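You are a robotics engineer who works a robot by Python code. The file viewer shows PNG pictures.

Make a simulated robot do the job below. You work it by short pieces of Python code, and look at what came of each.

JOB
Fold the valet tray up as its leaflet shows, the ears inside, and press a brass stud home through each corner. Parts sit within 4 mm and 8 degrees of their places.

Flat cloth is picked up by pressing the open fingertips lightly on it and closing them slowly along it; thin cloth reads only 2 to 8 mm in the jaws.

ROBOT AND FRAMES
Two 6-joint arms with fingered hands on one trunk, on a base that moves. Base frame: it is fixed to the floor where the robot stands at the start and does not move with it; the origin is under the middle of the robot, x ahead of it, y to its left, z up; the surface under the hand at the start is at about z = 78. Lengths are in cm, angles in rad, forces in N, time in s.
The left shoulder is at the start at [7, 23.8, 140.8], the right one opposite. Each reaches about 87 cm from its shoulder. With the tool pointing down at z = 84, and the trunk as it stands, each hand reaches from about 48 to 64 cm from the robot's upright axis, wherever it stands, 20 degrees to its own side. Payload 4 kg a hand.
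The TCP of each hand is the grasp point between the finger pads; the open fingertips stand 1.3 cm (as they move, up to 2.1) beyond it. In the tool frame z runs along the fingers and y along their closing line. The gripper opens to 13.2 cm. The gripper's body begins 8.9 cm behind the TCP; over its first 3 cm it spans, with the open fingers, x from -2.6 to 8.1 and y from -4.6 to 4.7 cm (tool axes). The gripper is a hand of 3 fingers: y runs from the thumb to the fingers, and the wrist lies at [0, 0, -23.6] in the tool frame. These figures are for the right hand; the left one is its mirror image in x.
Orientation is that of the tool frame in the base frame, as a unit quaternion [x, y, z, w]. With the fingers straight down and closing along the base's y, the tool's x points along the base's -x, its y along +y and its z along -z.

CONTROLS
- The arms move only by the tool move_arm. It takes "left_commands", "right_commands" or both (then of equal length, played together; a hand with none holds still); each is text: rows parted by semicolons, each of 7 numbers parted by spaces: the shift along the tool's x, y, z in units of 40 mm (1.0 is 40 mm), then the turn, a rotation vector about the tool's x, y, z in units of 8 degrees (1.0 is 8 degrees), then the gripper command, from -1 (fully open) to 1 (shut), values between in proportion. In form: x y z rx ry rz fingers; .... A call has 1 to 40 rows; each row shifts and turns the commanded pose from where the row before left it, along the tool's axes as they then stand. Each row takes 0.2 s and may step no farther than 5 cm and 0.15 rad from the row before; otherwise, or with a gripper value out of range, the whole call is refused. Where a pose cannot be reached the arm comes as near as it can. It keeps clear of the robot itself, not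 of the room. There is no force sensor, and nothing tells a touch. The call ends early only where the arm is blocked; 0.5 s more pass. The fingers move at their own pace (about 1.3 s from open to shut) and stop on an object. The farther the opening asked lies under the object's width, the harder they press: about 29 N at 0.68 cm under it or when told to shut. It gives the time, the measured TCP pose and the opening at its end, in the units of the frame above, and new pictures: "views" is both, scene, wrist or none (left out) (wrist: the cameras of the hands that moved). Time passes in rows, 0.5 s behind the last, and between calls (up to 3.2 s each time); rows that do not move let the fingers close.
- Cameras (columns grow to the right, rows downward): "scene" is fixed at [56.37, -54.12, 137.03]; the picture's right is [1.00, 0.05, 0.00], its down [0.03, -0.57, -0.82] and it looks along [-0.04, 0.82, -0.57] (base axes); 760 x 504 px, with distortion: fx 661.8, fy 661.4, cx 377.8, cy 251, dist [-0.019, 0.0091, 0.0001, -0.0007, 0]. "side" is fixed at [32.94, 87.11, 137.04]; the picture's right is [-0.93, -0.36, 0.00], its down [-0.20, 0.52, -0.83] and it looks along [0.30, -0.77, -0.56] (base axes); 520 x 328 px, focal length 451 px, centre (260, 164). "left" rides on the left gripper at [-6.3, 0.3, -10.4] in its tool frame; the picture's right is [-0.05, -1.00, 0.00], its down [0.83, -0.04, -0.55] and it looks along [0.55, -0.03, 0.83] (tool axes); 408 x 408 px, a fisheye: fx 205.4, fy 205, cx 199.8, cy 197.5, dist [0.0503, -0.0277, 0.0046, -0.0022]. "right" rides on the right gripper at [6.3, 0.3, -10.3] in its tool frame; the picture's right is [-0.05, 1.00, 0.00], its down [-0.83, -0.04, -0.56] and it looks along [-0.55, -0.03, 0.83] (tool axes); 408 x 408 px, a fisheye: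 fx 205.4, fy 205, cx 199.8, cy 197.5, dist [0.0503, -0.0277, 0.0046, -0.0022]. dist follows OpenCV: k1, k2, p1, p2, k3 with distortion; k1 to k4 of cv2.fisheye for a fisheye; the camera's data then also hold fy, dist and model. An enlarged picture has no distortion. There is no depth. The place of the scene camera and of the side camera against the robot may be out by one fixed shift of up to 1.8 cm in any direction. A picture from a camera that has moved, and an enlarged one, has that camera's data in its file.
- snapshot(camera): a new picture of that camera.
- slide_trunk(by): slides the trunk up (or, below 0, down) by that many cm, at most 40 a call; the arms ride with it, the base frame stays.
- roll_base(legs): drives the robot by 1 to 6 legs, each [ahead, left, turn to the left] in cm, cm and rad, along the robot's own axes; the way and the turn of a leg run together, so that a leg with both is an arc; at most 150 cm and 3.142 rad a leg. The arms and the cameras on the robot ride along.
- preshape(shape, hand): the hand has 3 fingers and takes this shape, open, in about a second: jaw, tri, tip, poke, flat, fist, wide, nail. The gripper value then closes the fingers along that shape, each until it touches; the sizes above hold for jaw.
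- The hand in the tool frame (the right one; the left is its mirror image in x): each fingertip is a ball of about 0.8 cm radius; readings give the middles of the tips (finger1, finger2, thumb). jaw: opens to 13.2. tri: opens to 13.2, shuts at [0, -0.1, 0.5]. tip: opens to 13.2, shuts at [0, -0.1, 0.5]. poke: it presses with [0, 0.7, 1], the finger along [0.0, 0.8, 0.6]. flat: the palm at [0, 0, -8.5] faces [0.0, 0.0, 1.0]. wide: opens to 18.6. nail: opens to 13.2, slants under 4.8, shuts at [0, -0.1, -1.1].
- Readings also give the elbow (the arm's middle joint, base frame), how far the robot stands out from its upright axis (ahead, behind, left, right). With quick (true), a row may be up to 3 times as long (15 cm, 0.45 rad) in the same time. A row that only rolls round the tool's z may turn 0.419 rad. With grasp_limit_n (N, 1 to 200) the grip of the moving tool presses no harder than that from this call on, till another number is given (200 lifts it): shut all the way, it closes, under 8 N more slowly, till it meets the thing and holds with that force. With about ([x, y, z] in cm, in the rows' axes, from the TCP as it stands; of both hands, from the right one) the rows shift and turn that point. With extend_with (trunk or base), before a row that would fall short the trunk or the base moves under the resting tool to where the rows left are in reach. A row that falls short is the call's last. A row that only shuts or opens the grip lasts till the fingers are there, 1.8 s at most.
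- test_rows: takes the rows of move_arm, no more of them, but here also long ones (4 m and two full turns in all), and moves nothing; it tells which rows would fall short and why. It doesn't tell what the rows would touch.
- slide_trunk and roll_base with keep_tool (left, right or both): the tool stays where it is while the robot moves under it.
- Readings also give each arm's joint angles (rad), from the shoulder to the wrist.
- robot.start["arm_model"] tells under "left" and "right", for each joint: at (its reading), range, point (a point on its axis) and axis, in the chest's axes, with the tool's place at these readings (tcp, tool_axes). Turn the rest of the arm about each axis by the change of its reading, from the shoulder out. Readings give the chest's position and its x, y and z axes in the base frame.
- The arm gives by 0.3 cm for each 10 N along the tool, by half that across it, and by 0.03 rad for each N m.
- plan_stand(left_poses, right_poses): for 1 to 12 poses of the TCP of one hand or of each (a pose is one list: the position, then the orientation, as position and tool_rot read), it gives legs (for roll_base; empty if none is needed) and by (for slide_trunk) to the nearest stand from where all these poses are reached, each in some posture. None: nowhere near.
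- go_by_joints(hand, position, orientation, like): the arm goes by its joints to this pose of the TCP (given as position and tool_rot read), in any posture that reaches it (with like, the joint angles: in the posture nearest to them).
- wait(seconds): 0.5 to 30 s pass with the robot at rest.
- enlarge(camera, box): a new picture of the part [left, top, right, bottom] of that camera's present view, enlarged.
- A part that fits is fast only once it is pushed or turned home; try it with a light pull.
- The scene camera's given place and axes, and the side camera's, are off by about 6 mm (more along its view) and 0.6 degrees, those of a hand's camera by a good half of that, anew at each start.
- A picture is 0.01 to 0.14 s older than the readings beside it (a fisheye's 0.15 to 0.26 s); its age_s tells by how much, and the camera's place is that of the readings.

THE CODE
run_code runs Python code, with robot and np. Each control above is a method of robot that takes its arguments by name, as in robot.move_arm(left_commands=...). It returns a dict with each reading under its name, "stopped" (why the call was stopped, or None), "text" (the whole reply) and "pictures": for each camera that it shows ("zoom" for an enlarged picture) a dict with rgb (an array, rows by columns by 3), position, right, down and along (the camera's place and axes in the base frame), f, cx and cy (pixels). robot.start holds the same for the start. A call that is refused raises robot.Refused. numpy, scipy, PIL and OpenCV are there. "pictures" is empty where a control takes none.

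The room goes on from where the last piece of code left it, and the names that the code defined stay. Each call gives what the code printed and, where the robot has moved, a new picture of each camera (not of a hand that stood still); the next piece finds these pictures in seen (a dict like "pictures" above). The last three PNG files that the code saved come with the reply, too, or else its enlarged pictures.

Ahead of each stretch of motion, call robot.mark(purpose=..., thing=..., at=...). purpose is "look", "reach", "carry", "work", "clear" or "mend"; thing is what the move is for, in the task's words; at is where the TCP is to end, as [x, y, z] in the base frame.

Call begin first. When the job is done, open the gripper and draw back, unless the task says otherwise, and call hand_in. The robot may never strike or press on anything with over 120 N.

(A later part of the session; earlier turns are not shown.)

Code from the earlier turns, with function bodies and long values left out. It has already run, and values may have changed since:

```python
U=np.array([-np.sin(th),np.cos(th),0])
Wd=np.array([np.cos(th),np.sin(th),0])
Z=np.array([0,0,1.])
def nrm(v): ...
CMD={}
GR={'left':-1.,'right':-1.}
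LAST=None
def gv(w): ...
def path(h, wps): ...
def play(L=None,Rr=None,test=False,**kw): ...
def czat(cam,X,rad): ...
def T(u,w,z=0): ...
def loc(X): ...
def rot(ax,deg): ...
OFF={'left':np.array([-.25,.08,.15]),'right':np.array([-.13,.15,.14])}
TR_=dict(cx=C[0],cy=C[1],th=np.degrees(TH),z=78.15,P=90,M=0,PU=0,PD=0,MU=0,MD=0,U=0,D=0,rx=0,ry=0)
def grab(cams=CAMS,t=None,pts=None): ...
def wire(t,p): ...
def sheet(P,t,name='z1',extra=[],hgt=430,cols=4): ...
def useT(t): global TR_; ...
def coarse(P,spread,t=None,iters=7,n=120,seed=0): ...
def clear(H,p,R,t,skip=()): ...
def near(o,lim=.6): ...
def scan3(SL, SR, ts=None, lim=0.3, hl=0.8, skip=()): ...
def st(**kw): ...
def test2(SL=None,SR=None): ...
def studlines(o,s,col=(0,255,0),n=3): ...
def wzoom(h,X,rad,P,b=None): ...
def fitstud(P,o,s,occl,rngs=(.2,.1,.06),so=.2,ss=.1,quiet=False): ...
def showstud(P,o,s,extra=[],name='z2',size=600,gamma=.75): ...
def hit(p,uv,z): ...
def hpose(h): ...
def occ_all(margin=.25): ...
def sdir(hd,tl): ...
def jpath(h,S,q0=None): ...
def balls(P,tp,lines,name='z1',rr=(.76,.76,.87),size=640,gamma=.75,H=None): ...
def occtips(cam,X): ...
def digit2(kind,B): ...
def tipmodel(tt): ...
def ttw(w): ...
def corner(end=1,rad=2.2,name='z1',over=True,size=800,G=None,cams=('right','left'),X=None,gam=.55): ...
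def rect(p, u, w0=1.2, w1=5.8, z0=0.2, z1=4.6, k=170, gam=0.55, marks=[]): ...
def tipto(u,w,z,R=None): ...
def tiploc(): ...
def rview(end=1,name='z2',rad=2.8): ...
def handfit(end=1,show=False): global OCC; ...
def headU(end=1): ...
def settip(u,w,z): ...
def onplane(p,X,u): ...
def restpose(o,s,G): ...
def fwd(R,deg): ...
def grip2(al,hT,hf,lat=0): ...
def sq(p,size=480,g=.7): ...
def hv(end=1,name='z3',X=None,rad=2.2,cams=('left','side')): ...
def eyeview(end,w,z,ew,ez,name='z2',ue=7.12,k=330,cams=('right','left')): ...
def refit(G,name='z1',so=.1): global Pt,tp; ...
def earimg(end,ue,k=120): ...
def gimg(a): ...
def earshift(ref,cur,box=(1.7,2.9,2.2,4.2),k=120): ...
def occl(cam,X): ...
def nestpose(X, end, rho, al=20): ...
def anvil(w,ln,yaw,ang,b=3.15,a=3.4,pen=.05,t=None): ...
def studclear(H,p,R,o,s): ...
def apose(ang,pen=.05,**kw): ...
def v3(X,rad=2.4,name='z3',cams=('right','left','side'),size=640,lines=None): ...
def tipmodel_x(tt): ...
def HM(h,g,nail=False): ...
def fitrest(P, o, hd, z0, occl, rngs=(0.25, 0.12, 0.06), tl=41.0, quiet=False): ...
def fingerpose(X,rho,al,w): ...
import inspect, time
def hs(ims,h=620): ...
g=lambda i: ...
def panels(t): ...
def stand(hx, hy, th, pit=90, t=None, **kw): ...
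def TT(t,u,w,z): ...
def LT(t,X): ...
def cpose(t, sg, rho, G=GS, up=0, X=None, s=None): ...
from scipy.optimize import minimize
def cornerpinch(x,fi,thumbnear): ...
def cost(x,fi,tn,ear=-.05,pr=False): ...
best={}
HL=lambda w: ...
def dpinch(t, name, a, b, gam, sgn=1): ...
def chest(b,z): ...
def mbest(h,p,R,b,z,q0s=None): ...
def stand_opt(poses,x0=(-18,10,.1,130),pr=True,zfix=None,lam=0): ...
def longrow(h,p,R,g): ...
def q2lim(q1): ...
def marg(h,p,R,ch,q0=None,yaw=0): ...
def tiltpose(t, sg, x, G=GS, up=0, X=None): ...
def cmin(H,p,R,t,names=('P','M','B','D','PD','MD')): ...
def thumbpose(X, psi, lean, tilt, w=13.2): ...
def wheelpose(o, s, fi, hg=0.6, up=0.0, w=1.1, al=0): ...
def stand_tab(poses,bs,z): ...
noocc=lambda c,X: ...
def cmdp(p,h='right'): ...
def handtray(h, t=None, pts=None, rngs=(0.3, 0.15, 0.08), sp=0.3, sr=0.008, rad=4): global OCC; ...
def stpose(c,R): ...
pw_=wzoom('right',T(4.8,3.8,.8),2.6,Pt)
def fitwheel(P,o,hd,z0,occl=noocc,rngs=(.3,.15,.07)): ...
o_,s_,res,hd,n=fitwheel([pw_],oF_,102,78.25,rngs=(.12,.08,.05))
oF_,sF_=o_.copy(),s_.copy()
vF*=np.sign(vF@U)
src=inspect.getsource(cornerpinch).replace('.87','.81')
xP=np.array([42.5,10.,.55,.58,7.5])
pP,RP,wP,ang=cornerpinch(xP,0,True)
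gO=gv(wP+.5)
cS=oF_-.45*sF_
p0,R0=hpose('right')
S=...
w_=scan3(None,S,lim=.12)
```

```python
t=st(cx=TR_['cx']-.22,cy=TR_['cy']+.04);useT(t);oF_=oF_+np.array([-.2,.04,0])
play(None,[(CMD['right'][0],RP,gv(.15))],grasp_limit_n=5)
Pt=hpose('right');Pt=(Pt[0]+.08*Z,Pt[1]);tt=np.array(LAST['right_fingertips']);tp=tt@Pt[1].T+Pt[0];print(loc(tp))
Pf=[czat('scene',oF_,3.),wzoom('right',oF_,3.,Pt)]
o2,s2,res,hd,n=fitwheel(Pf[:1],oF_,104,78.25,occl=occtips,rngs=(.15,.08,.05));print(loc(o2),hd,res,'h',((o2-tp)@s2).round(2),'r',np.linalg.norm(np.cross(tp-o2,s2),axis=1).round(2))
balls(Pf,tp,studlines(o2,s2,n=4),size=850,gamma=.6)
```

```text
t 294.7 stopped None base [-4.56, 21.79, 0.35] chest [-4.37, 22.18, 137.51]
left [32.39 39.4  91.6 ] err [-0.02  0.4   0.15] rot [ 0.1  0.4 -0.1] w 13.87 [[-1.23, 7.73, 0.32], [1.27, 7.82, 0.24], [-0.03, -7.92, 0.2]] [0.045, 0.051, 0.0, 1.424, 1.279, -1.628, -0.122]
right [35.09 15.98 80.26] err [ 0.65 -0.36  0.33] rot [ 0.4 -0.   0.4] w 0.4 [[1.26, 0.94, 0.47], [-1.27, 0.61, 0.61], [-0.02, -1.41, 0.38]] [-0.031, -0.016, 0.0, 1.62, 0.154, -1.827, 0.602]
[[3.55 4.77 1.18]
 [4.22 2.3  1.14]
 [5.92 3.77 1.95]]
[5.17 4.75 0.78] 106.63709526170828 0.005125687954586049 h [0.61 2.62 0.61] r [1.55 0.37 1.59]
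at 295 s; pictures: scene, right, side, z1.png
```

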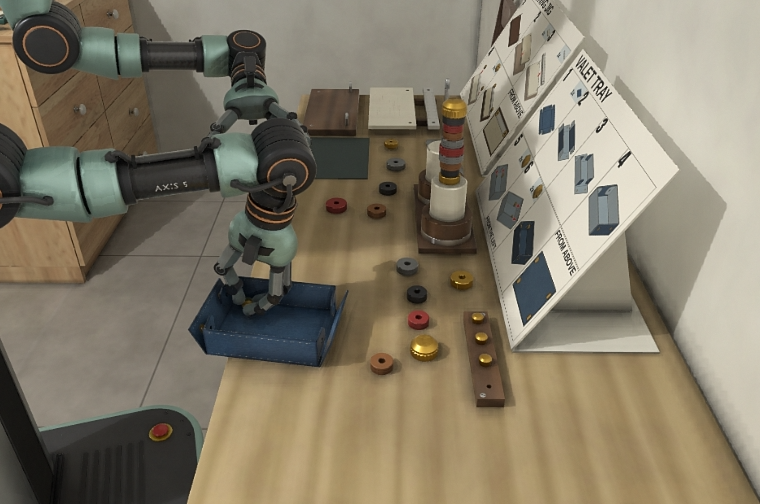

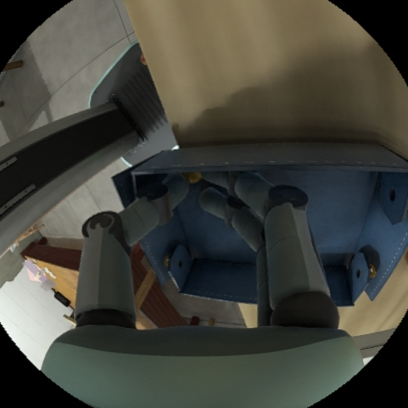

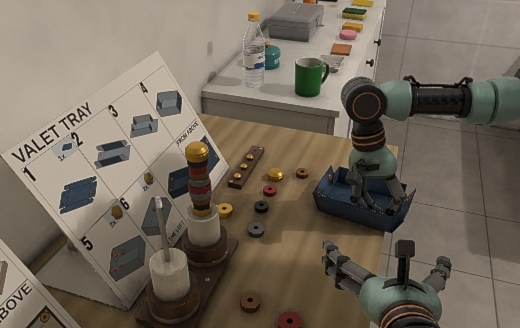

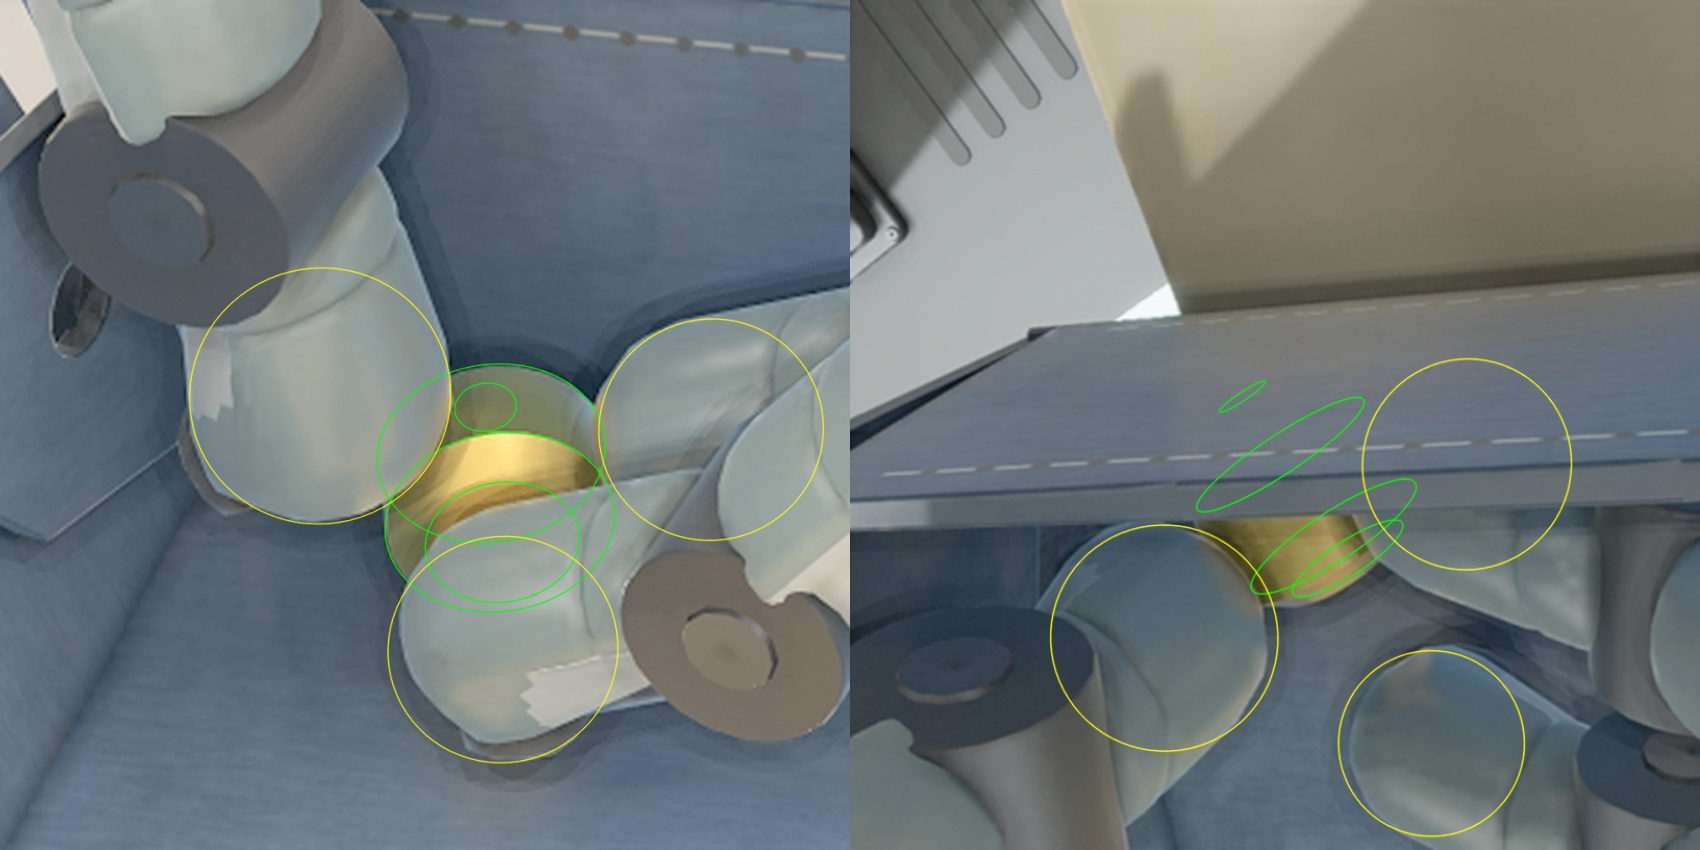

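```python
p0,R0=CMD['right'];c0=o2-.45*s2-OFF['right']-.08*Z;cT=R0.T@(c0-p0);sT=R0.T@s2;g=GR['right']
def at(ya,d,dz): R=rot(Z,ya)@R0;return c0+d+dz*Z-R@cT,R,g
dr=nrm(-U-.28*Wd)
S=[at(-6,0,-.01),at(-13,0,-.02),at(-20,0,-.02),at(-26,-.1*U,.02),at(-29,.6*dr,.13),at(-31,1.4*dr,.24),at(-33,2.3*dr,.3),at(-35,3.2*dr,.27),at(-36,3.9*dr,.2),at(-36,4.2*dr,.17),at(-36,4.2*dr,.17)]
HP=tipmodel(tt);cs=[near(clear(HP,p+OFF['right']+.08*Z,R,TR_),.3) for p,R,g in S];print(cs,[m for m,q in jpath('right',S)])
if min([v[0] for c in cs for k,v in c.items() if k!='PU']+[1])>0 and test2(None,S):
    robot.mark(purpose='mend',thing='stud',at=list(S[-1][0]+OFF['right']));play(None,S)
    Pt=hpose('right');Pt=(Pt[0]+.08*Z,Pt[1]);tt=np.array(LAST['right_fingertips']);tp=tt@Pt[1].T+Pt[0];s1=Pt[1]@sT;o1=Pt[0]+Pt[1]@cT+.45*s1
    Pf=[czat('scene',o1,4.),wzoom('right',o1,4.,Pt)];balls(Pf,tp,studlines(o1,s1,n=4),size=850,gamma=.6)
```

```text
[{'B': (0.21, 'f-1nail'), 'P': (0.16, 'f+1ball'), 'PU': (-0.09, 'Tmid')}, {'B': (0.2, 'f-1nail'), 'PU': (-0.13, 'Tmid')}, {'B': (0.2, 'f-1nail'), 'PU': (-0.16, 'Tmid')}, {'B': (0.24, 'f-1nail'), 'PU': (-0.08, 'Tmid')}, {}, {}, {}, {}, {}, {}, {}] [0.17, 0.19, 0.2, 0.22, 0.24, 0.25, 0.28, 0.29, 0.3, 0.3, 0.3]
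t 297.0 stopped None base [-4.56, 21.79, 0.35] chest [-4.4, 22.17, 137.51]
left [32.38 39.39 91.6 ] err [-0.03  0.39  0.15] rot [ 0.1  0.4 -0.1] w 13.87 [[-1.23, 7.73, 0.32], [1.27, 7.82, 0.24], [-0.03, -7.92, 0.2]] [0.045, 0.051, 0.0, 1.424, 1.279, -1.628, -0.122]
right [38.32 14.19 80.47] err [ 0.53 -0.47  0.37] rot [0.2 0.3 0.4] w 0.1 [[1.2, 0.55, 0.46], [-1.23, 0.25, 0.39], [-0.06, -0.98, 0.33]] [-0.052, 0.148, 0.0, 1.637, 0.429, -1.684, 1.234]
at 297 s; pictures: scene, right, side, z1.png
```

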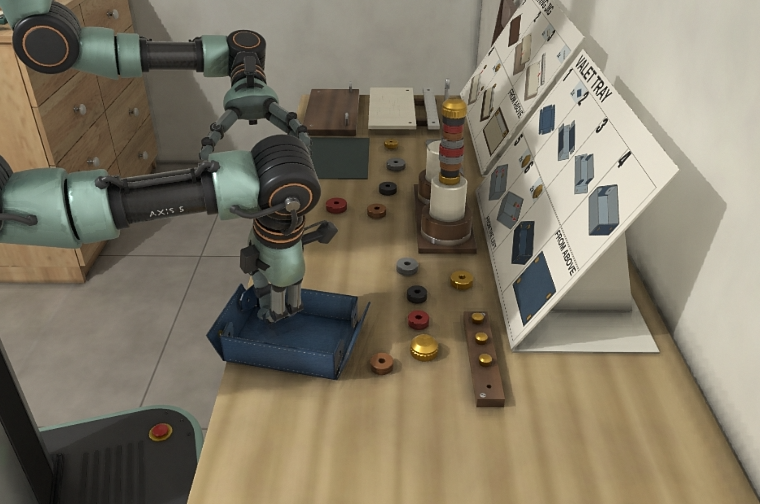

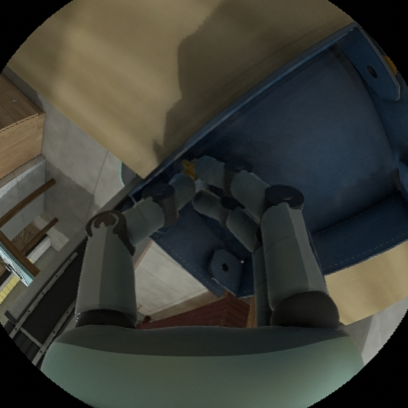

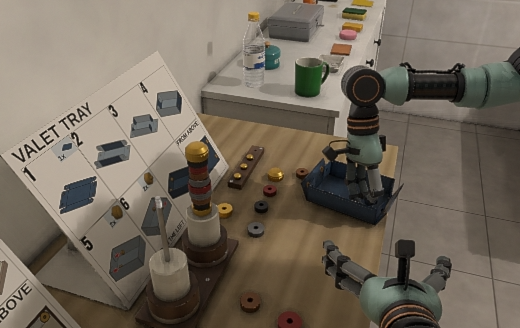

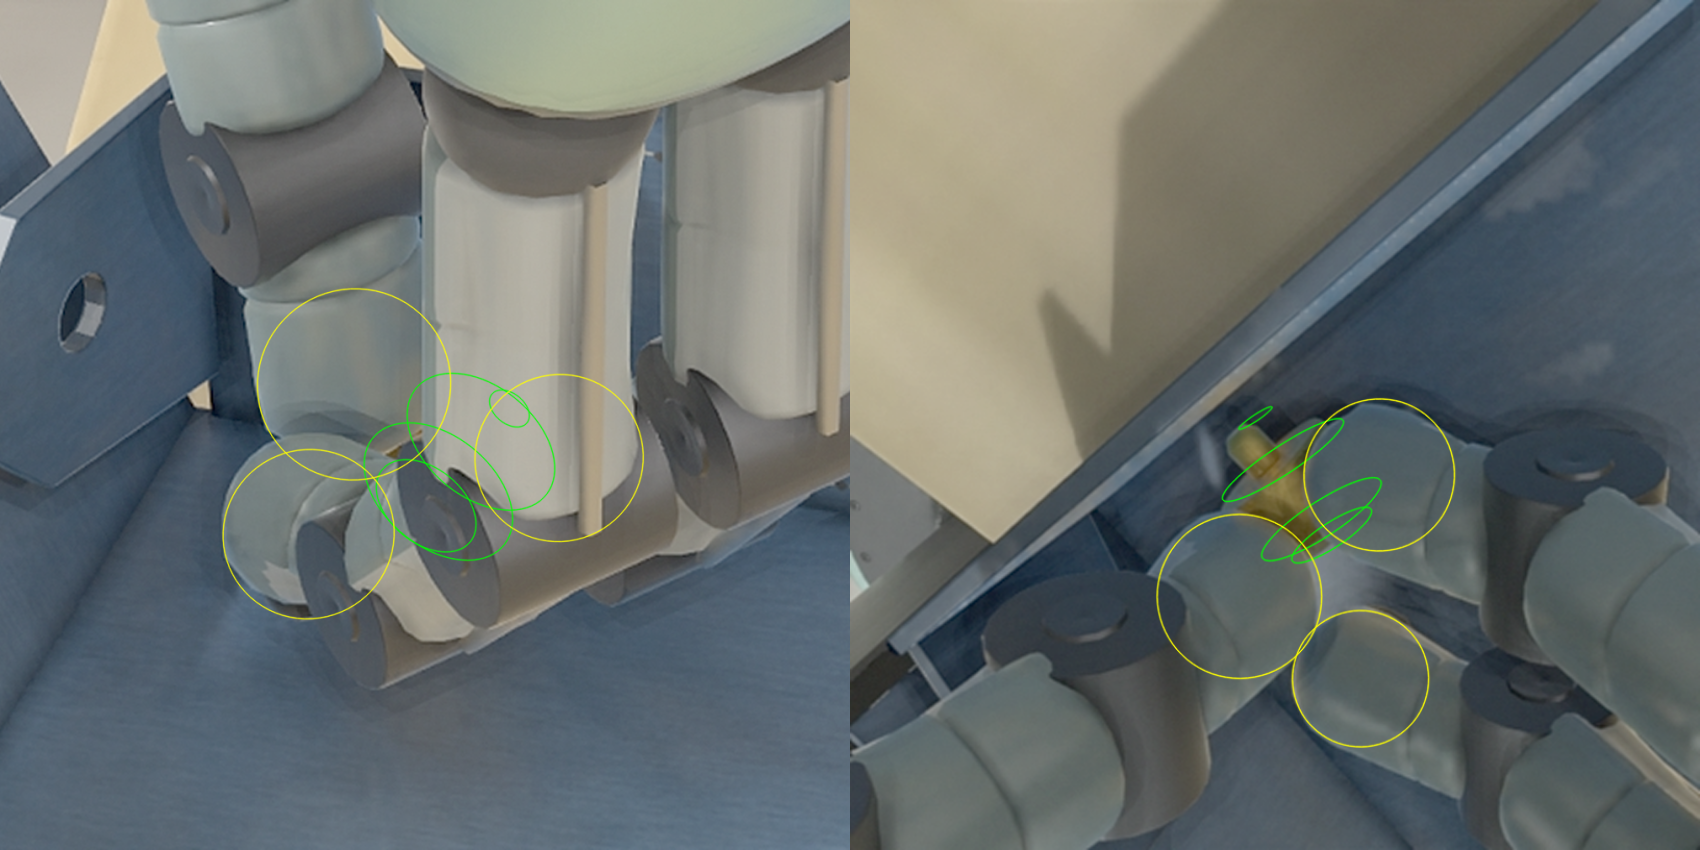

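```python
OCC=occ_all();P=grab(cams=('scene','side'),t=st(cx=42,cy=10.5))
t=coarse(P,dict(cx=.8,cy=.8,th=3),t=st(cx=42,cy=10.3,th=81));print({k:round(t[k],2) for k in('cx','cy','th')})
t,Pq=fit2(P,['cx','cy','th','P','M','PU','PD','MU','MD','U','D'],t=t,rngs=(.3,.15,.08));useT(t);sheet(Pq,t,hgt=460)
Pt,Pw=handtray('right');tp=tt@Pt[1].T+Pt[0];print(loc(tp))
pw_=wzoom('right',o1,2.2,Pt);o3,s3,res,hd,n=fitwheel([pw_],o1,np.degrees(np.arctan2(s1[1],s1[0])),78.25,occl=occtips,rngs=(.2,.1,.05));print(loc(o3),hd,res,n,'h',((o3-tp)@s3).round(2),'r',np.linalg.norm(np.cross(tp-o3,s3),axis=1).round(2))
showstud([pw_],o3,s3,size=800,gamma=.55)
```

```text
{'cx': np.float64(41.84), 'cy': np.float64(10.33), 'th': np.float64(80.15)}
{'cx': 41.8, 'cy': 10.37, 'th': 80.05, 'P': 84.07, 'M': 90.41, 'PU': 78.87, 'PD': 79.7, 'MU': 86.62, 'MD': 88.26, 'U': 66.83, 'D': 68.61} {'P': 220, 'PU': 95, 'M': 242, 'MU': 24, 'U': 89, 'MD': 64, 'D': 48} med res mm 0.11 {'scene': [-0.01, 0.02, 0.08], 'side': [0.0, -0.02, 0.05]}
right shift [-0.05  0.06  0.14] rot deg [-0.02  0.49 -0.03] n 224 res 0.26
[[3.14 3.96 1.52]
 [4.89 2.26 1.69]
 [5.04 3.9  2.1 ]]
[4.05 4.64 0.78] 75.77775653284567 0.010328983917585959 49 h [0.61 2.44 0.82] r [1.21 1.13 1.62]
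at 297 s; pictures: z1.png, z2.png
```

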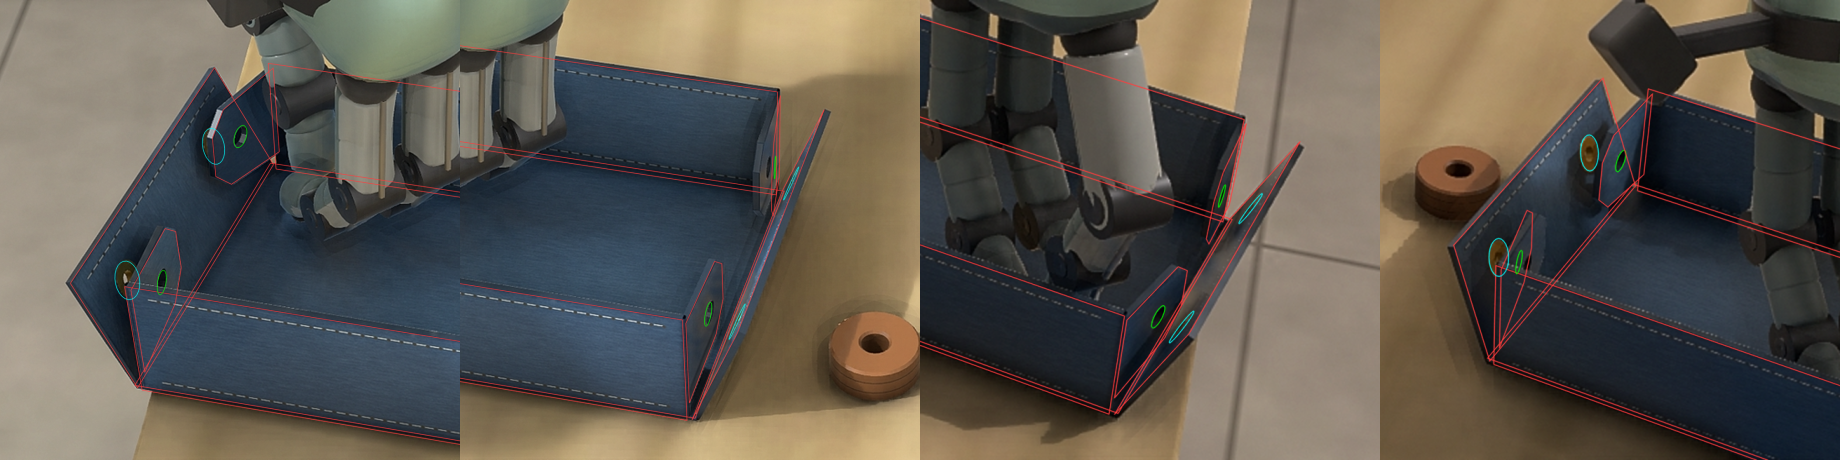

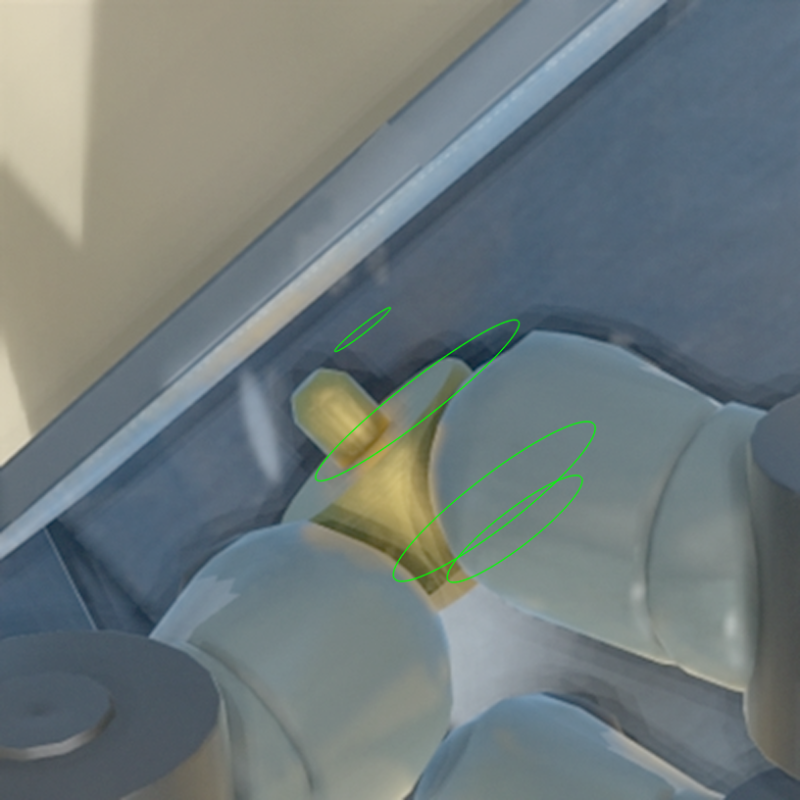

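```python
import io,contextlib
k_=pw_['rgb'].shape[1]/800
oc=hit(pw_,(372*k_,440*k_),79.1);print(loc(oc))
out=[]
for hd in(70,80,90):
  for tl in(90,105,120):
    b_=io.StringIO()
    with contextlib.redirect_stdout(b_): o,s=fitstud([pw_],oc,sdir(hd,tl),occtips,rngs=(.12,.07,.04),so=.15,ss=.25)
    out.append((float(b_.getvalue().split('res')[1].split()[0]),o,s));print(hd,tl,loc(o),np.round([s@U,s@Wd,s[2]],2),b_.getvalue().split('res')[1].strip())
_,o3,s3=min(out,key=lambda a:a[0]);showstud([pw_],o3,s3,size=800,gamma=.55);print('h',((o3-tp)@s3).round(2),'r',np.linalg.norm(np.cross(tp-o3,s3),axis=1).round(2))
```

```text
[4.43 4.61 0.85]
70 90 [4.45 4.62 0.89] [0.01 1.   0.07] 0.006 [50]
70 105 [4.39 4.59 0.86] [-0.26  0.94  0.23] 0.009 [43]
70 120 [4.51 4.62 0.85] [-0.11  0.83  0.54] 0.012 [41]
80 90 [4.43 4.64 0.98] [0.03 1.   0.06] 0.004 [53]
80 105 [4.39 4.56 0.93] [-0.05  0.98  0.17] 0.005 [40]
80 120 [4.51 4.61 0.81] [-0.04  0.88  0.48] 0.006 [41]
90 90 [4.46 4.59 0.94] [0.23 0.97 0.02] 0.006 [54]
90 105 [4.47 4.56 0.83] [0.19 0.94 0.27] 0.01 [52]
90 120 [4.49 4.62 0.84] [0.05 0.86 0.51] 0.007 [41]
h [0.67 2.32 0.65] r [1.4  1.01 1.33]
at 297 s; pictures: z2.png
```

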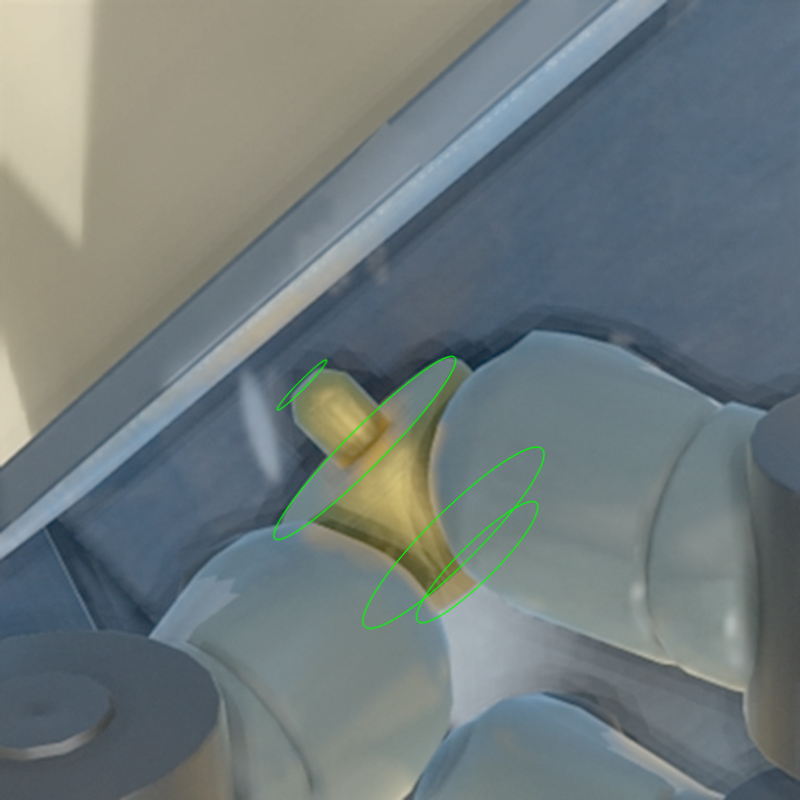

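```python
oF_,sF_=T(4.44,4.62,.775),nrm(Wd+.03*U);vF=nrm(np.cross(sF_,Z));vF*=np.sign(vF@U)
def cost2(x,ear,pr=False):
    c=cost(x,0,True,ear,pr);return c
for ear in(.03,-.15):
  for x0 in([25,10,.7,.3,8],[30,10,.55,.5,12]):
    r_=minimize(cost2,x0,args=(ear,),method='Powell',bounds=[(0,80),(3,25),(.35,.7),(.15,.66),(-25,25)],options=dict(maxfev=700,xtol=.02,ftol=.003))
    cost(r_.x,0,True,ear,True);best[ear]=r_.x
```

```text
[40.91  9.29  0.36  0.36  7.1 ] w 0.82 ang [25. 26.] {'B': (0.03, 'f-1nail'), 'P': (0.28, 'Tmid'), 'PU': (0.03, 'Tmid')} [[-0.41, 0.91, 0.0], [-0.87, -0.4, -0.28], [0.25, 0.12, -0.96]] (np.float64(0.23948900760609074), array([-6.00342252e-04,  8.92840691e-02,  0.00000000e+00,  1.57299328e+00,
        3.20937624e-01, -1.73764099e+00,  9.71568835e-01]))
[40.53  9.28  0.5   0.5   6.92] w 0.82 ang [24. 25.] {'B': (0.03, 'f+1nail'), 'P': (0.41, 'Tmid'), 'PU': (0.03, 'Tmid')} [[-0.41, 0.91, -0.0], [-0.88, -0.4, -0.27], [0.25, 0.11, -0.96]] (np.float64(0.23985965192196715), array([-0.003748  ,  0.09015739,  0.        ,  1.57718047,  0.31751991,
       -1.73727035,  0.97040648]))
[37.45  9.19  0.36  0.36  5.86] w 0.86 ang [23. 24.] {'B': (0.03, 'f+1nail'), 'P': (0.23, 'Tmid'), 'PU': (-0.15, 'Tmid')} [[-0.4, 0.91, -0.0], [-0.89, -0.39, -0.24], [0.23, 0.1, -0.97]] (np.float64(0.2430994368688939), array([-0.01287669,  0.06809944,  0.        ,  1.59433538,  0.26654069,
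       -1.7315722 ,  0.95956482]))
[37.    9.16  0.5   0.5   5.85] w 0.87 ang [23. 23.] {'B': (0.03, 'f+1nail'), 'P': (0.37, 'Tmid'), 'PU': (-0.15, 'Tmid')} [[-0.4, 0.91, -0.0], [-0.89, -0.39, -0.24], [0.22, 0.1, -0.97]] (np.float64(0.2457405406975317), array([-0.01742526,  0.07074054,  0.        ,  1.59952037,  0.26718475,
       -1.72903081,  0.958446  ]))
at 297 s; pictures: none, as the robot has not moved
```

```python
OFF['right']=OFF['right']+np.array([-.03,.03,.12])
xP=np.array([50,10.,.42,.55,8.]);pP,RP,wP,ang=cornerpinch(xP,0,True);cost(xP,0,True,0,True)
wO=1.45;gO=gv(wO);tO=ttw(wO)[2];thb=pP+RP@ttw(wP)[2]
p0,R0=CMD['right']
S=path('right',[(2,p0+.45*Z,R0,GR['right']),(3,cmdp(thb+.75*Z+.1*U-RP@tO),RP,gO),(1,None,None,None)])
w_=scan3(None,S,lim=.2);print(w_,[studclear(HM('right',g),p+OFF['right'],R,oF_,sF_) for p,R,g in S])
if w_>-.05 and test2(None,S):
    robot.mark(purpose='mend',thing='stud',at=list(S[-1][0]+OFF['right']));play(None,S)
    Pt,Pw=handtray('right');tt=np.array(LAST['right_fingertips']);tp=tt@Pt[1].T+Pt[0];print(loc(tp))
    Pf=[czat('scene',oF_,3.),wzoom('right',oF_,3.,Pt)]
    o2,s2,res,hd,n=fitwheel(Pf[1:],oF_,80,78.25,occl=occtips,rngs=(.15,.08,.05));print(loc(o2),hd,res,n);balls(Pf,tp,studlines(o2,s2,n=4),size=850,gamma=.6)
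```

```text
[50.   10.    0.42  0.55  8.  ] w 0.68 ang [30. 31.] {'B': (0.04, 'f+1nail'), 'P': (0.32, 'Tmid'), 'PU': (0.41, 'Tmid')} [[-0.48, 0.88, -0.03], [-0.82, -0.46, -0.35], [0.32, 0.15, -0.94]] (np.float64(0.21914698002298263), array([ 0.03079072,  0.12592775,  0.        ,  1.51930224,  0.41711336,
       -1.75798302,  1.05068144]))
0.5 [(-0.01, 'Tball'), (0.12, 'Tball'), (0.29, 'Tball'), (0.43, 'Tball'), (0.63, 'Tball'), (0.63, 'Tball')]
t 298.7 stopped None base [-4.56, 21.79, 0.35] chest [-4.37, 22.15, 137.51]
left [32.37 39.37 91.62] err [-0.04  0.37  0.17] rot [ 0.1  0.4 -0.1] w 13.87 [[-1.23, 7.73, 0.32], [1.27, 7.82, 0.24], [-0.03, -7.92, 0.2]] [0.044, 0.051, 0.0, 1.426, 1.279, -1.628, -0.122]
right [38.48 14.18 80.79] err [ 0.56 -0.53  0.24] rot [ 0.2 -0.2  0.3] w 1.36 [[1.24, 1.44, 0.53], [-1.13, 1.47, 0.44], [-0.02, -1.51, 0.38]] [0.023, 0.145, 0.0, 1.555, 0.442, -1.775, 1.056]
right shift [-0.01  0.05 -0.02] rot deg [ 0.12 -0.04  0.23] n 235 res 0.29
[[2.46 3.9  1.51]
 [3.55 1.79 1.64]
 [5.44 4.12 2.71]]
[4.52 4.72 0.78] 81.09816482600944 0.017312152435899845 104
at 299 s; pictures: scene, right, side, z1.png
```

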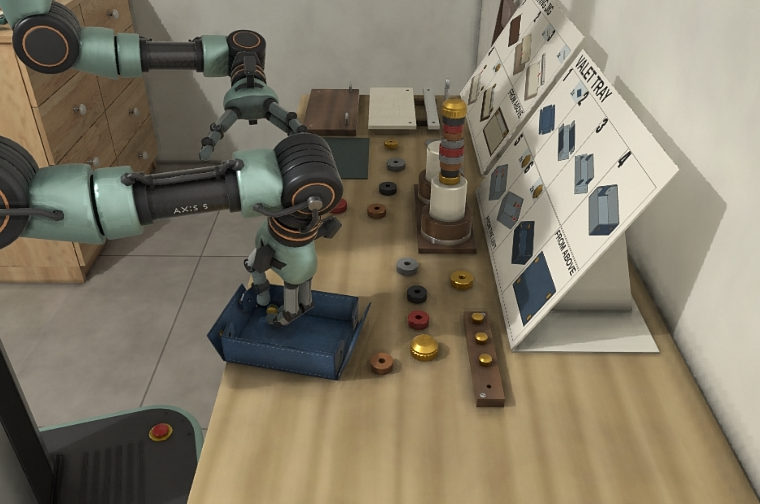

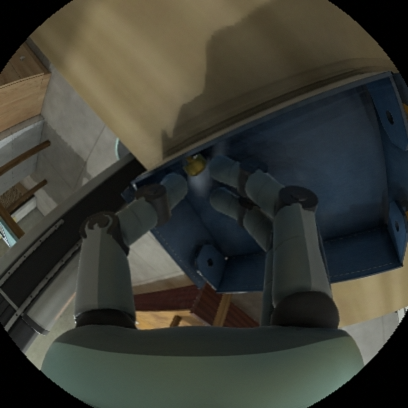

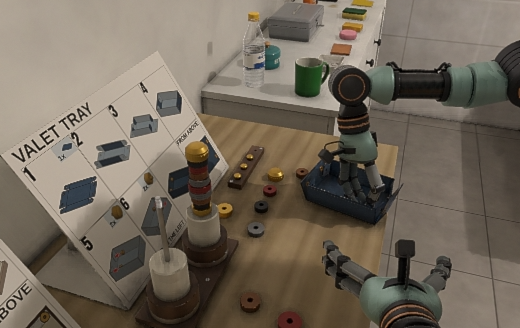

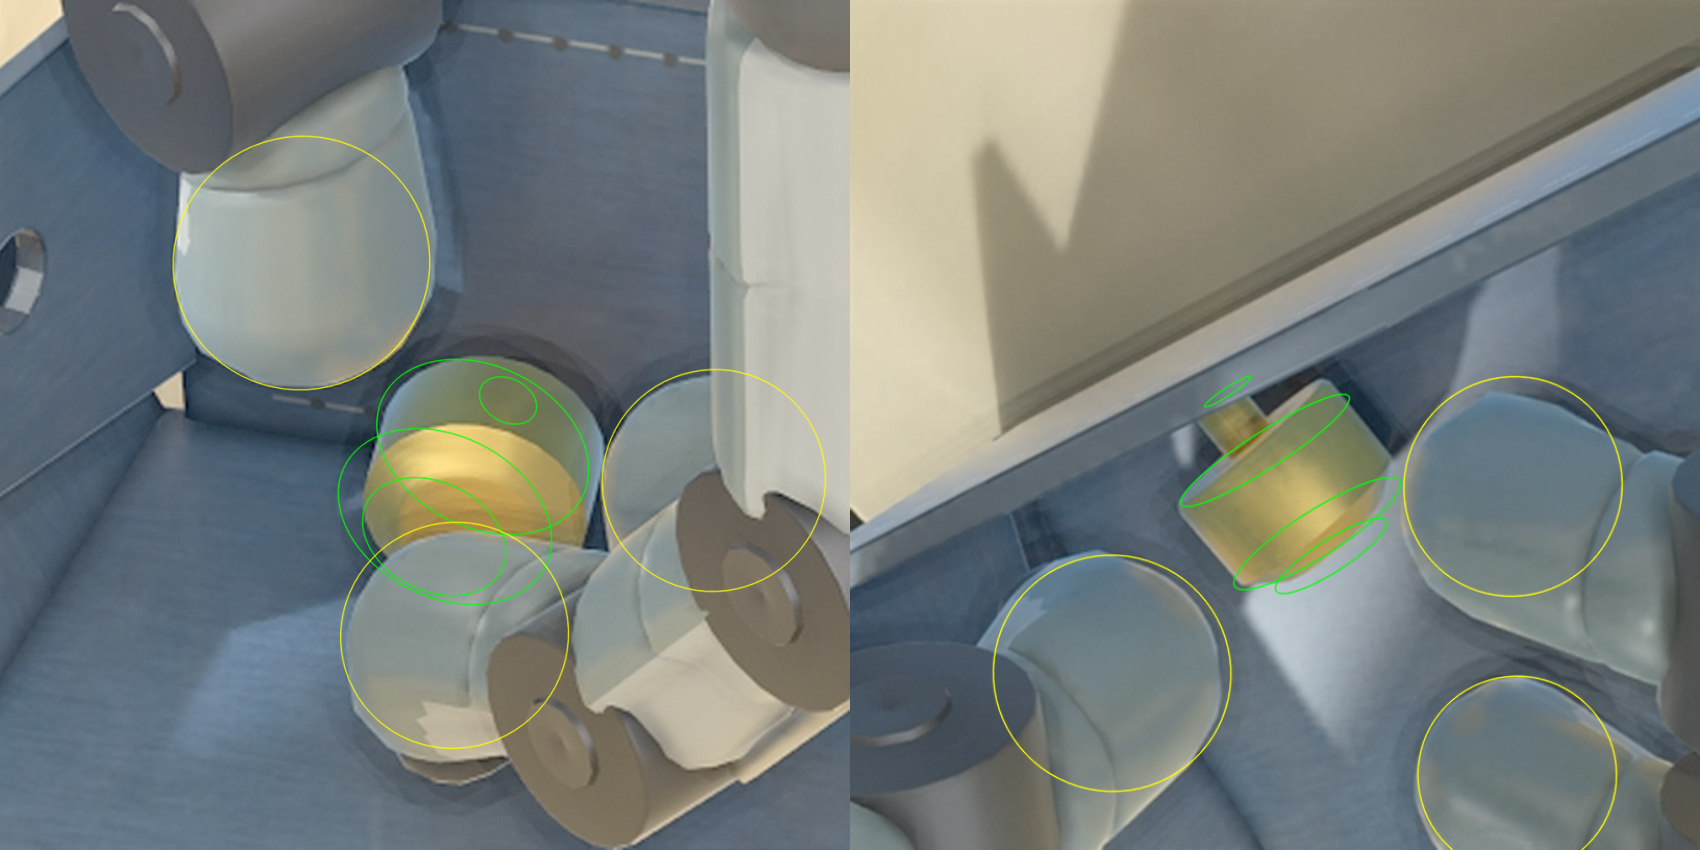

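```python
for hd0 in(88,94):
    o2,s2,res,hd,n=fitwheel(Pf,T(4.45,4.72,.78),hd0,78.25,occl=occtips,rngs=(.1,.06,.04));print(loc(o2),hd,res,n)
balls(Pf,tp,studlines(o2,s2,n=4),size=700,gamma=.6)
```

```text
[4.45 4.77 0.78] 89.89771296886819 0.011868177113180332 189
[4.46 4.77 0.78] 90.70686149676877 0.011403132185958923 193
at 299 s; pictures: z1.png
```

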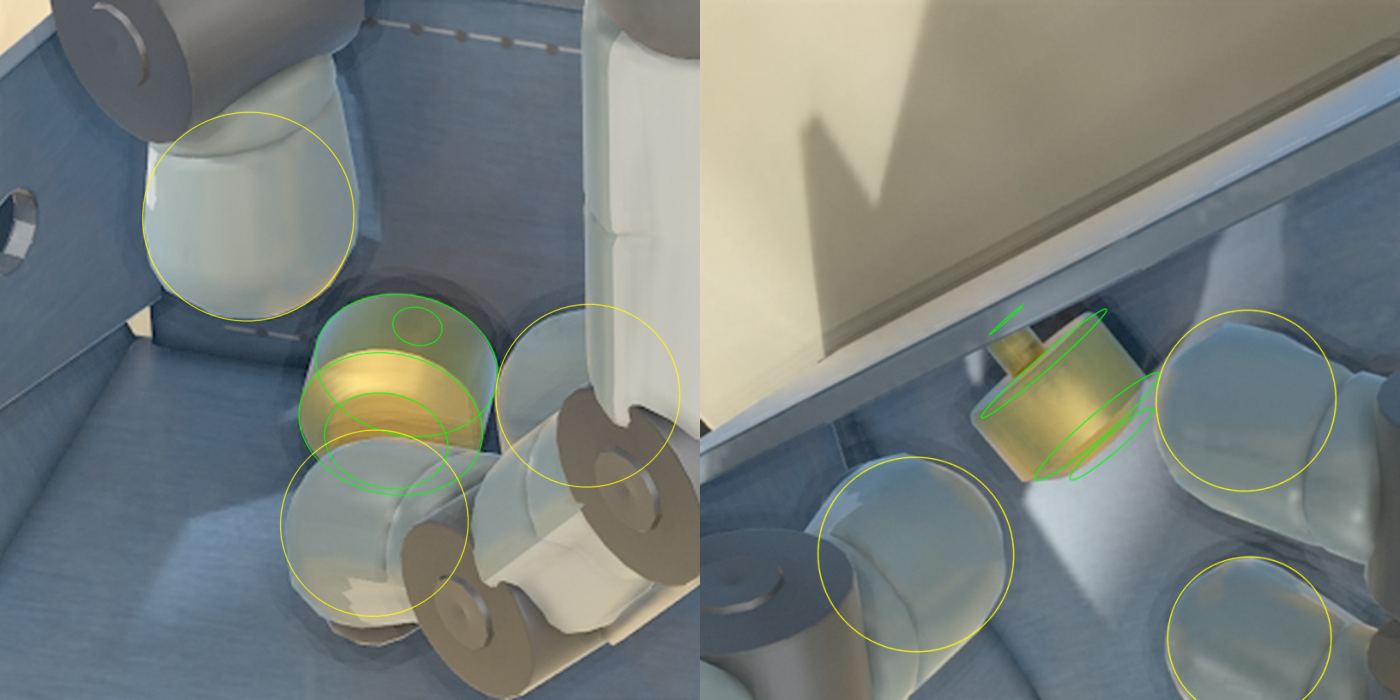

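```python
OFF['right']=OFF['right']+np.array([-.01,.04,-.02])
oF_,sF_=o2.copy(),s2.copy();vF=nrm(np.cross(sF_,Z));vF*=np.sign(vF@U);tO=np.array(LAST['right_fingertips'][2]);R0=CMD['right'][1]
Rr_=rot(sF_,5*np.sign(np.cross(sF_,R0[:,2])@-Z))@R0;th0=53
def rollat(th,r=1.51):
    d=np.radians(max(th-th0,0))*1.59;a=np.radians(th);return cmdp(oF_-.45*sF_-d*vF+r*(np.cos(a)*vF+np.sin(a)*Z)-Rr_@tO),Rr_,gO
S=path('right',[(2,*rollat(th0,1.75)),(1,*rollat(th0,1.56))])+[rollat(th) for th in(58,66,74,82,90,96)]+[rollat(96),rollat(96,1.8),rollat(96,2.3),rollat(96,2.3)]
w_=scan3(None,S,lim=.15);print(w_,[loc(ttw(1.36)@R.T+p+OFF['right'])[0].tolist() for p,R,g in S[2:5]])
if w_>0 and test2(None,S):
    robot.mark(purpose='mend',thing='stud',at=list(S[-1][0]+OFF['right']));play(None,S)
    OCC=occ_all();t,Pq=fit2(grab(cams=('scene','side')),['cx','cy','th'],rngs=(.4,.2,.08));useT(t)
    Pt,Pw=handtray('right');tt=np.array(LAST['right_fingertips']);tp=tt@Pt[1].T+Pt[0];print(loc(tp));og=oF_-1.2*vF
    Pf=[czat('scene',og,3.),wzoom('right',og,3.,Pt)]
    o2,s2,res,hd,n=fitwheel(Pf,og,90,78.25,occl=occtips,rngs=(.2,.1,.05));print(loc(o2),hd,res,n);balls(Pf,tp,studlines(o2,s2,n=4),size=850,gamma=.6)
```

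```text
2 {'r': {'B': (0.06, 'f-1nail')}} (21.1, 'f-1nail', 'cam')
3 {'r': {'B': (0.1, 'f-1nail')}} (21.15, 'f-1nail', 'cam')
6 {'r': {'P': (0.13, 'Tmid')}} (21.43, 'f-1nail', 'cam')
7 {'r': {'P': (0.05, 'Tmid')}} (21.54, 'f-1nail', 'cam')
8 {'r': {'P': (-0.01, 'Tmid')}} (21.63, 'f-1nail', 'cam')
9 {'r': {'P': (-0.01, 'Tmid')}} (21.63, 'f-1nail', 'cam')
10 {'r': {'P': (0.05, 'Tdist')}} (21.63, 'f-1nail', 'cam')
11 {'r': {'P': (0.11, 'Tdist')}} (21.62, 'f-1nail', 'cam')
12 {'r': {'P': (0.11, 'Tdist')}} (21.62, 'f-1nail', 'cam')
-0.01 [[2.21, 3.88, 1.09], [1.94, 3.93, 1.13], [1.54, 4.0, 1.23]]
at 299 s; pictures: none, as the robot has not moved
```

```python
Rr_=rot(Z,8)@Rr_
def rollat(th,r=1.51):
    d=np.radians(max(th-th0,0))*1.59;a=np.radians(th);return cmdp(oF_-.5*sF_-d*vF+r*(np.cos(a)*vF+np.sin(a)*Z)-Rr_@tO),Rr_,gO
S=path('right',[(2,*rollat(th0,1.75)),(1,*rollat(th0,1.56))])+[rollat(th) for th in(58,66,74,82,90,95)]+[rollat(95),rollat(95,1.8),rollat(95,2.3),rollat(95,2.3)]
w_=scan3(None,S,lim=.15);print(w_,[loc(ttw(1.36)@R.T+p+OFF['right'])[0].tolist() for p,R,g in S[2:9]])
if w_>0 and test2(None,S):
    robot.mark(purpose='mend',thing='stud',at=list(S[-1][0]+OFF['right']));play(None,S)
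    OCC=occ_all();t,Pq=fit2(grab(cams=('scene','side')),['cx','cy','th'],rngs=(.4,.2,.08));useT(t)
    Pt,Pw=handtray('right');tt=np.array(LAST['right_fingertips']);tp=tt@Pt[1].T+Pt[0];print(loc(tp));og=oF_-1.15*vF
    Pf=[czat('scene',og,3.),wzoom('right',og,3.,Pt)]
    o2,s2,res,hd,n=fitwheel(Pf,og,90,78.25,occl=occtips,rngs=(.2,.1,.05));print(loc(o2),hd,res,n);balls(Pf,tp,studlines(o2,s2,n=4),size=850,gamma=.6)
```

```text
2 {'r': {'B': (0.06, 'f-1nail')}} (19.99, 'f-1nail', 'cam')
3 {'r': {'B': (0.1, 'f-1nail')}} (20.04, 'f-1nail', 'cam')
8 {'r': {'P': (0.13, 'f+1ball')}} (20.5, 'f-1nail', 'cam')
9 {'r': {'P': (0.13, 'f+1ball')}} (20.5, 'f-1nail', 'cam')
0.06 [[2.2, 4.26, 1.09], [1.92, 4.31, 1.13], [1.52, 4.39, 1.23], [1.11, 4.46, 1.3], [0.69, 4.54, 1.34], [0.26, 4.62, 1.36], [-0.0, 4.67, 1.35]]
t 301.5 stopped None base [-4.56, 21.79, 0.35] chest [-4.35, 22.16, 137.51]
left [32.39 39.38 91.61] err [-0.02  0.38  0.16] rot [ 0.1  0.4 -0.1] w 13.87 [[-1.23, 7.73, 0.32], [1.27, 7.82, 0.24], [-0.03, -7.92, 0.2]] [0.045, 0.051, 0.0, 1.426, 1.279, -1.628, -0.122]
right [41.14 14.54 81.18] err [ 0.64 -0.35  0.17] rot [0.3 0.3 0.2] w 1.39 [[1.24, 1.44, 0.53], [-1.13, 1.47, 0.44], [-0.02, -1.51, 0.38]] [0.072, 0.133, 0.0, 1.529, 0.38, -1.759, 0.902]
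{'cx': 41.96, 'cy': 10.22, 'th': 79.86} {'P': 200, 'PU': 115, 'M': 256, 'MU': 23, 'U': 85, 'MD': 12, 'D': 13} med res mm 0.13 {'scene': [-0.0, 0.02, 0.08], 'side': [0.02, -0.02, 0.05]}
right shift [ 0.18 -0.13 -0.12] rot deg [0.2  0.24 0.02] n 306 res 0.22
[[-0.05  4.76  2.  ]
 [ 0.74  2.52  2.  ]
 [ 3.01  4.54  2.95]]
[3.53 5.05 0.78] 95.88110878482047 0.017697925041053785 140
at 301 s; pictures: scene, right, side, z1.png
```

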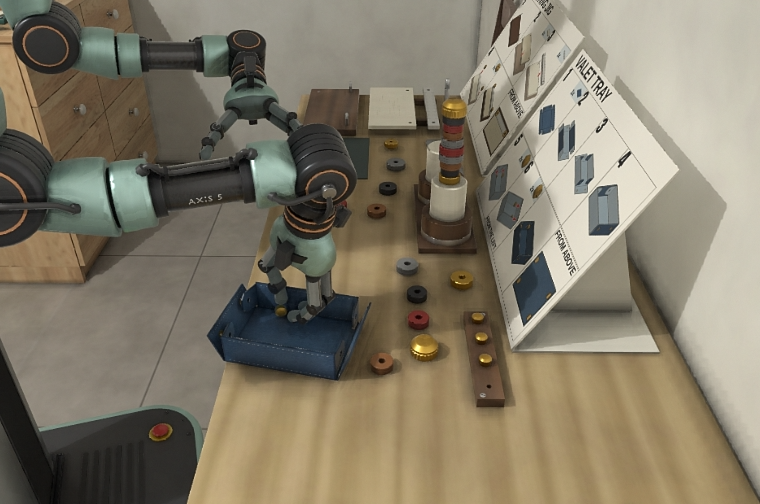

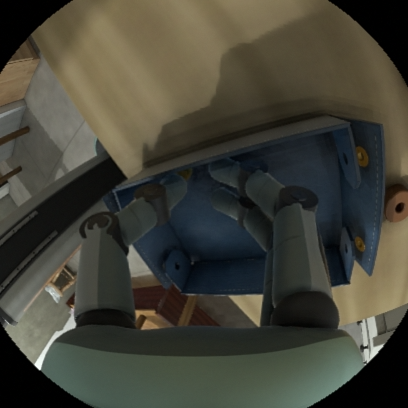

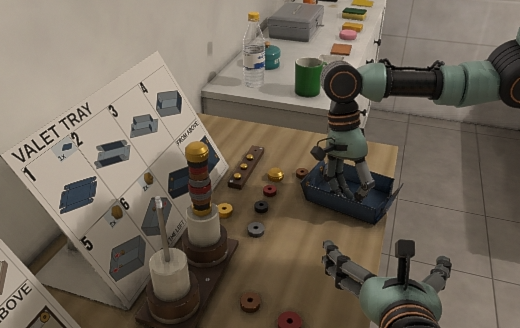

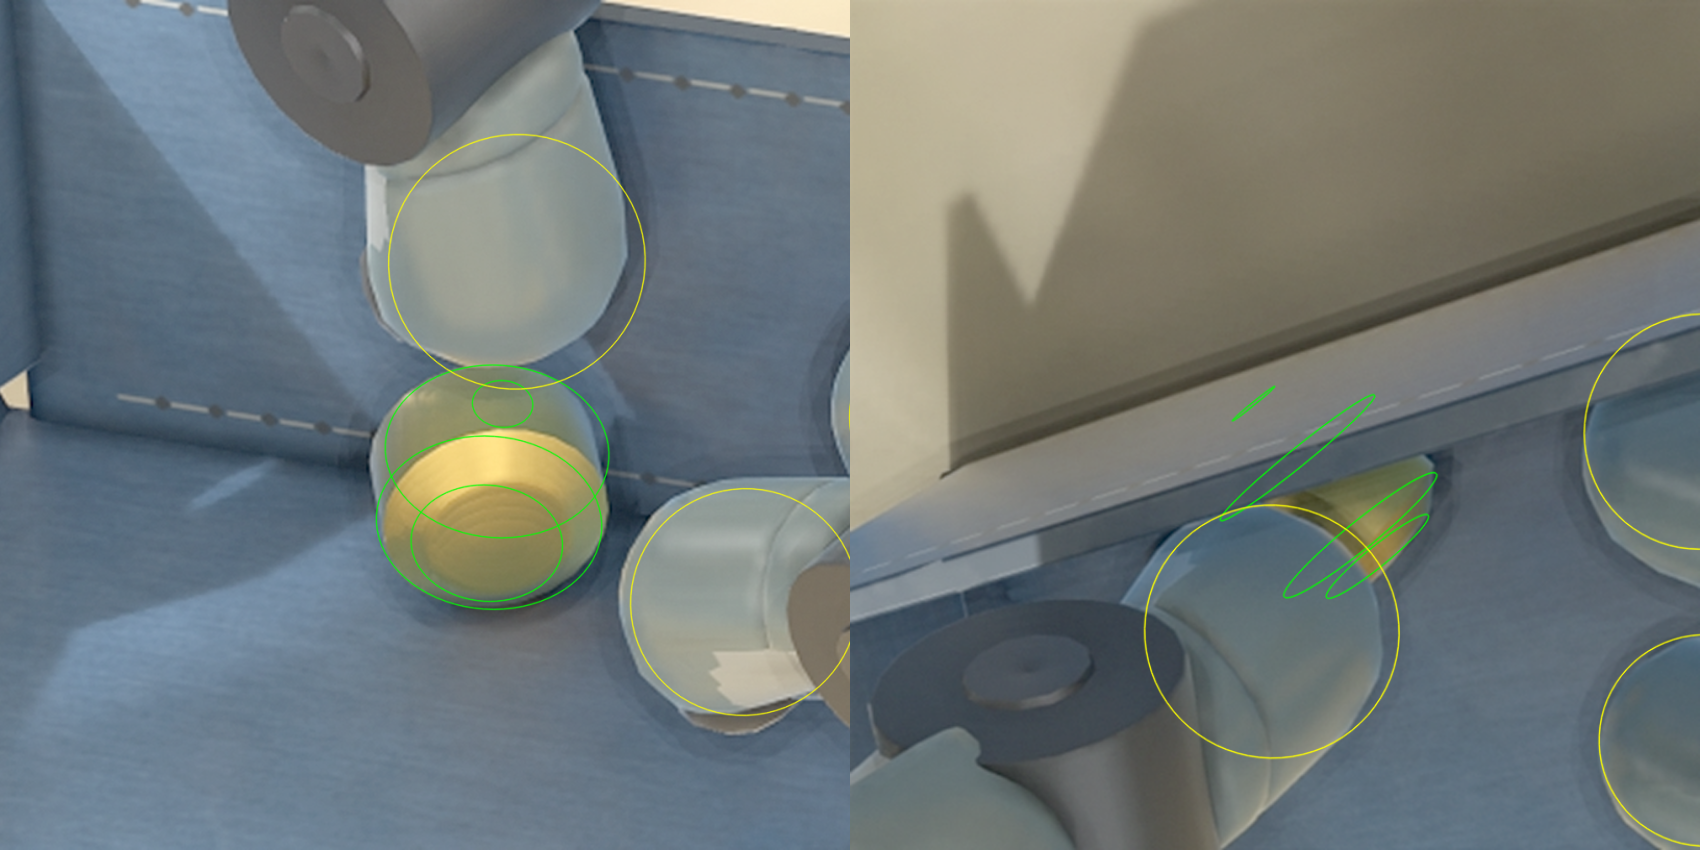

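```python
for hd0 in(102,108):
    o2,s2,res,hd,n=fitwheel(Pf[:1],o2,hd0,78.25,occl=occtips,rngs=(.12,.07,.04));print(loc(o2),hd,res,n)
balls(Pf,tp,studlines(o2,s2,n=4),size=700,gamma=.6)
oF_,sF_=o2.copy(),s2.copy();vF=nrm(np.cross(sF_,Z));vF*=np.sign(vF@U)
for x0 in([20,10,.5,.6,8],[15,10,.3,.7,4]):
    r_=minimize(cost2,x0,args=(.03,),method='Powell',bounds=[(0,80),(3,25),(.1,.7),(.15,.78),(-25,25)],options=dict(maxfev=700,xtol=.02,ftol=.003))
    cost(r_.x,0,True,.03,True)
```

```text
[3.64 5.05 0.78] 107.2311474523101 0.003005609674004608 107
[3.64 5.05 0.78] 107.2192036545309 0.0030224958868894183 107
[34.36 25.    0.12  0.77 -0.62] w 0.78 ang [32. 33.] {'B': (0.46, 'f+1nail'), 'P': (-0.17, 'f+1ball'), 'PU': (0.03, 'Tmid')} [[-0.2, 0.98, -0.04], [-0.98, -0.2, -0.05], [0.06, -0.02, -1.0]] (np.float64(0.11711160743944715), array([-0.04451182, -0.05788839,  0.        ,  1.65700285, -0.05257046,
       -1.67538908,  0.72679749]))
[28.29 19.14  0.31  0.78  2.97] w 0.89 ang [25. 26.] {'B': (0.26, 'f-1nail'), 'P': (-0.22, 'f+1ball'), 'PU': (0.06, 'Tmid')} [[-0.12, 0.99, 0.02], [-0.99, -0.12, -0.07], [0.07, 0.03, -1.0]] (np.float64(0.16295960029684303), array([-0.05434527, -0.0120404 ,  0.        ,  1.66232728,  0.05015165,
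       -1.65638622,  0.64685129]))
at 301 s; pictures: z1.png
```

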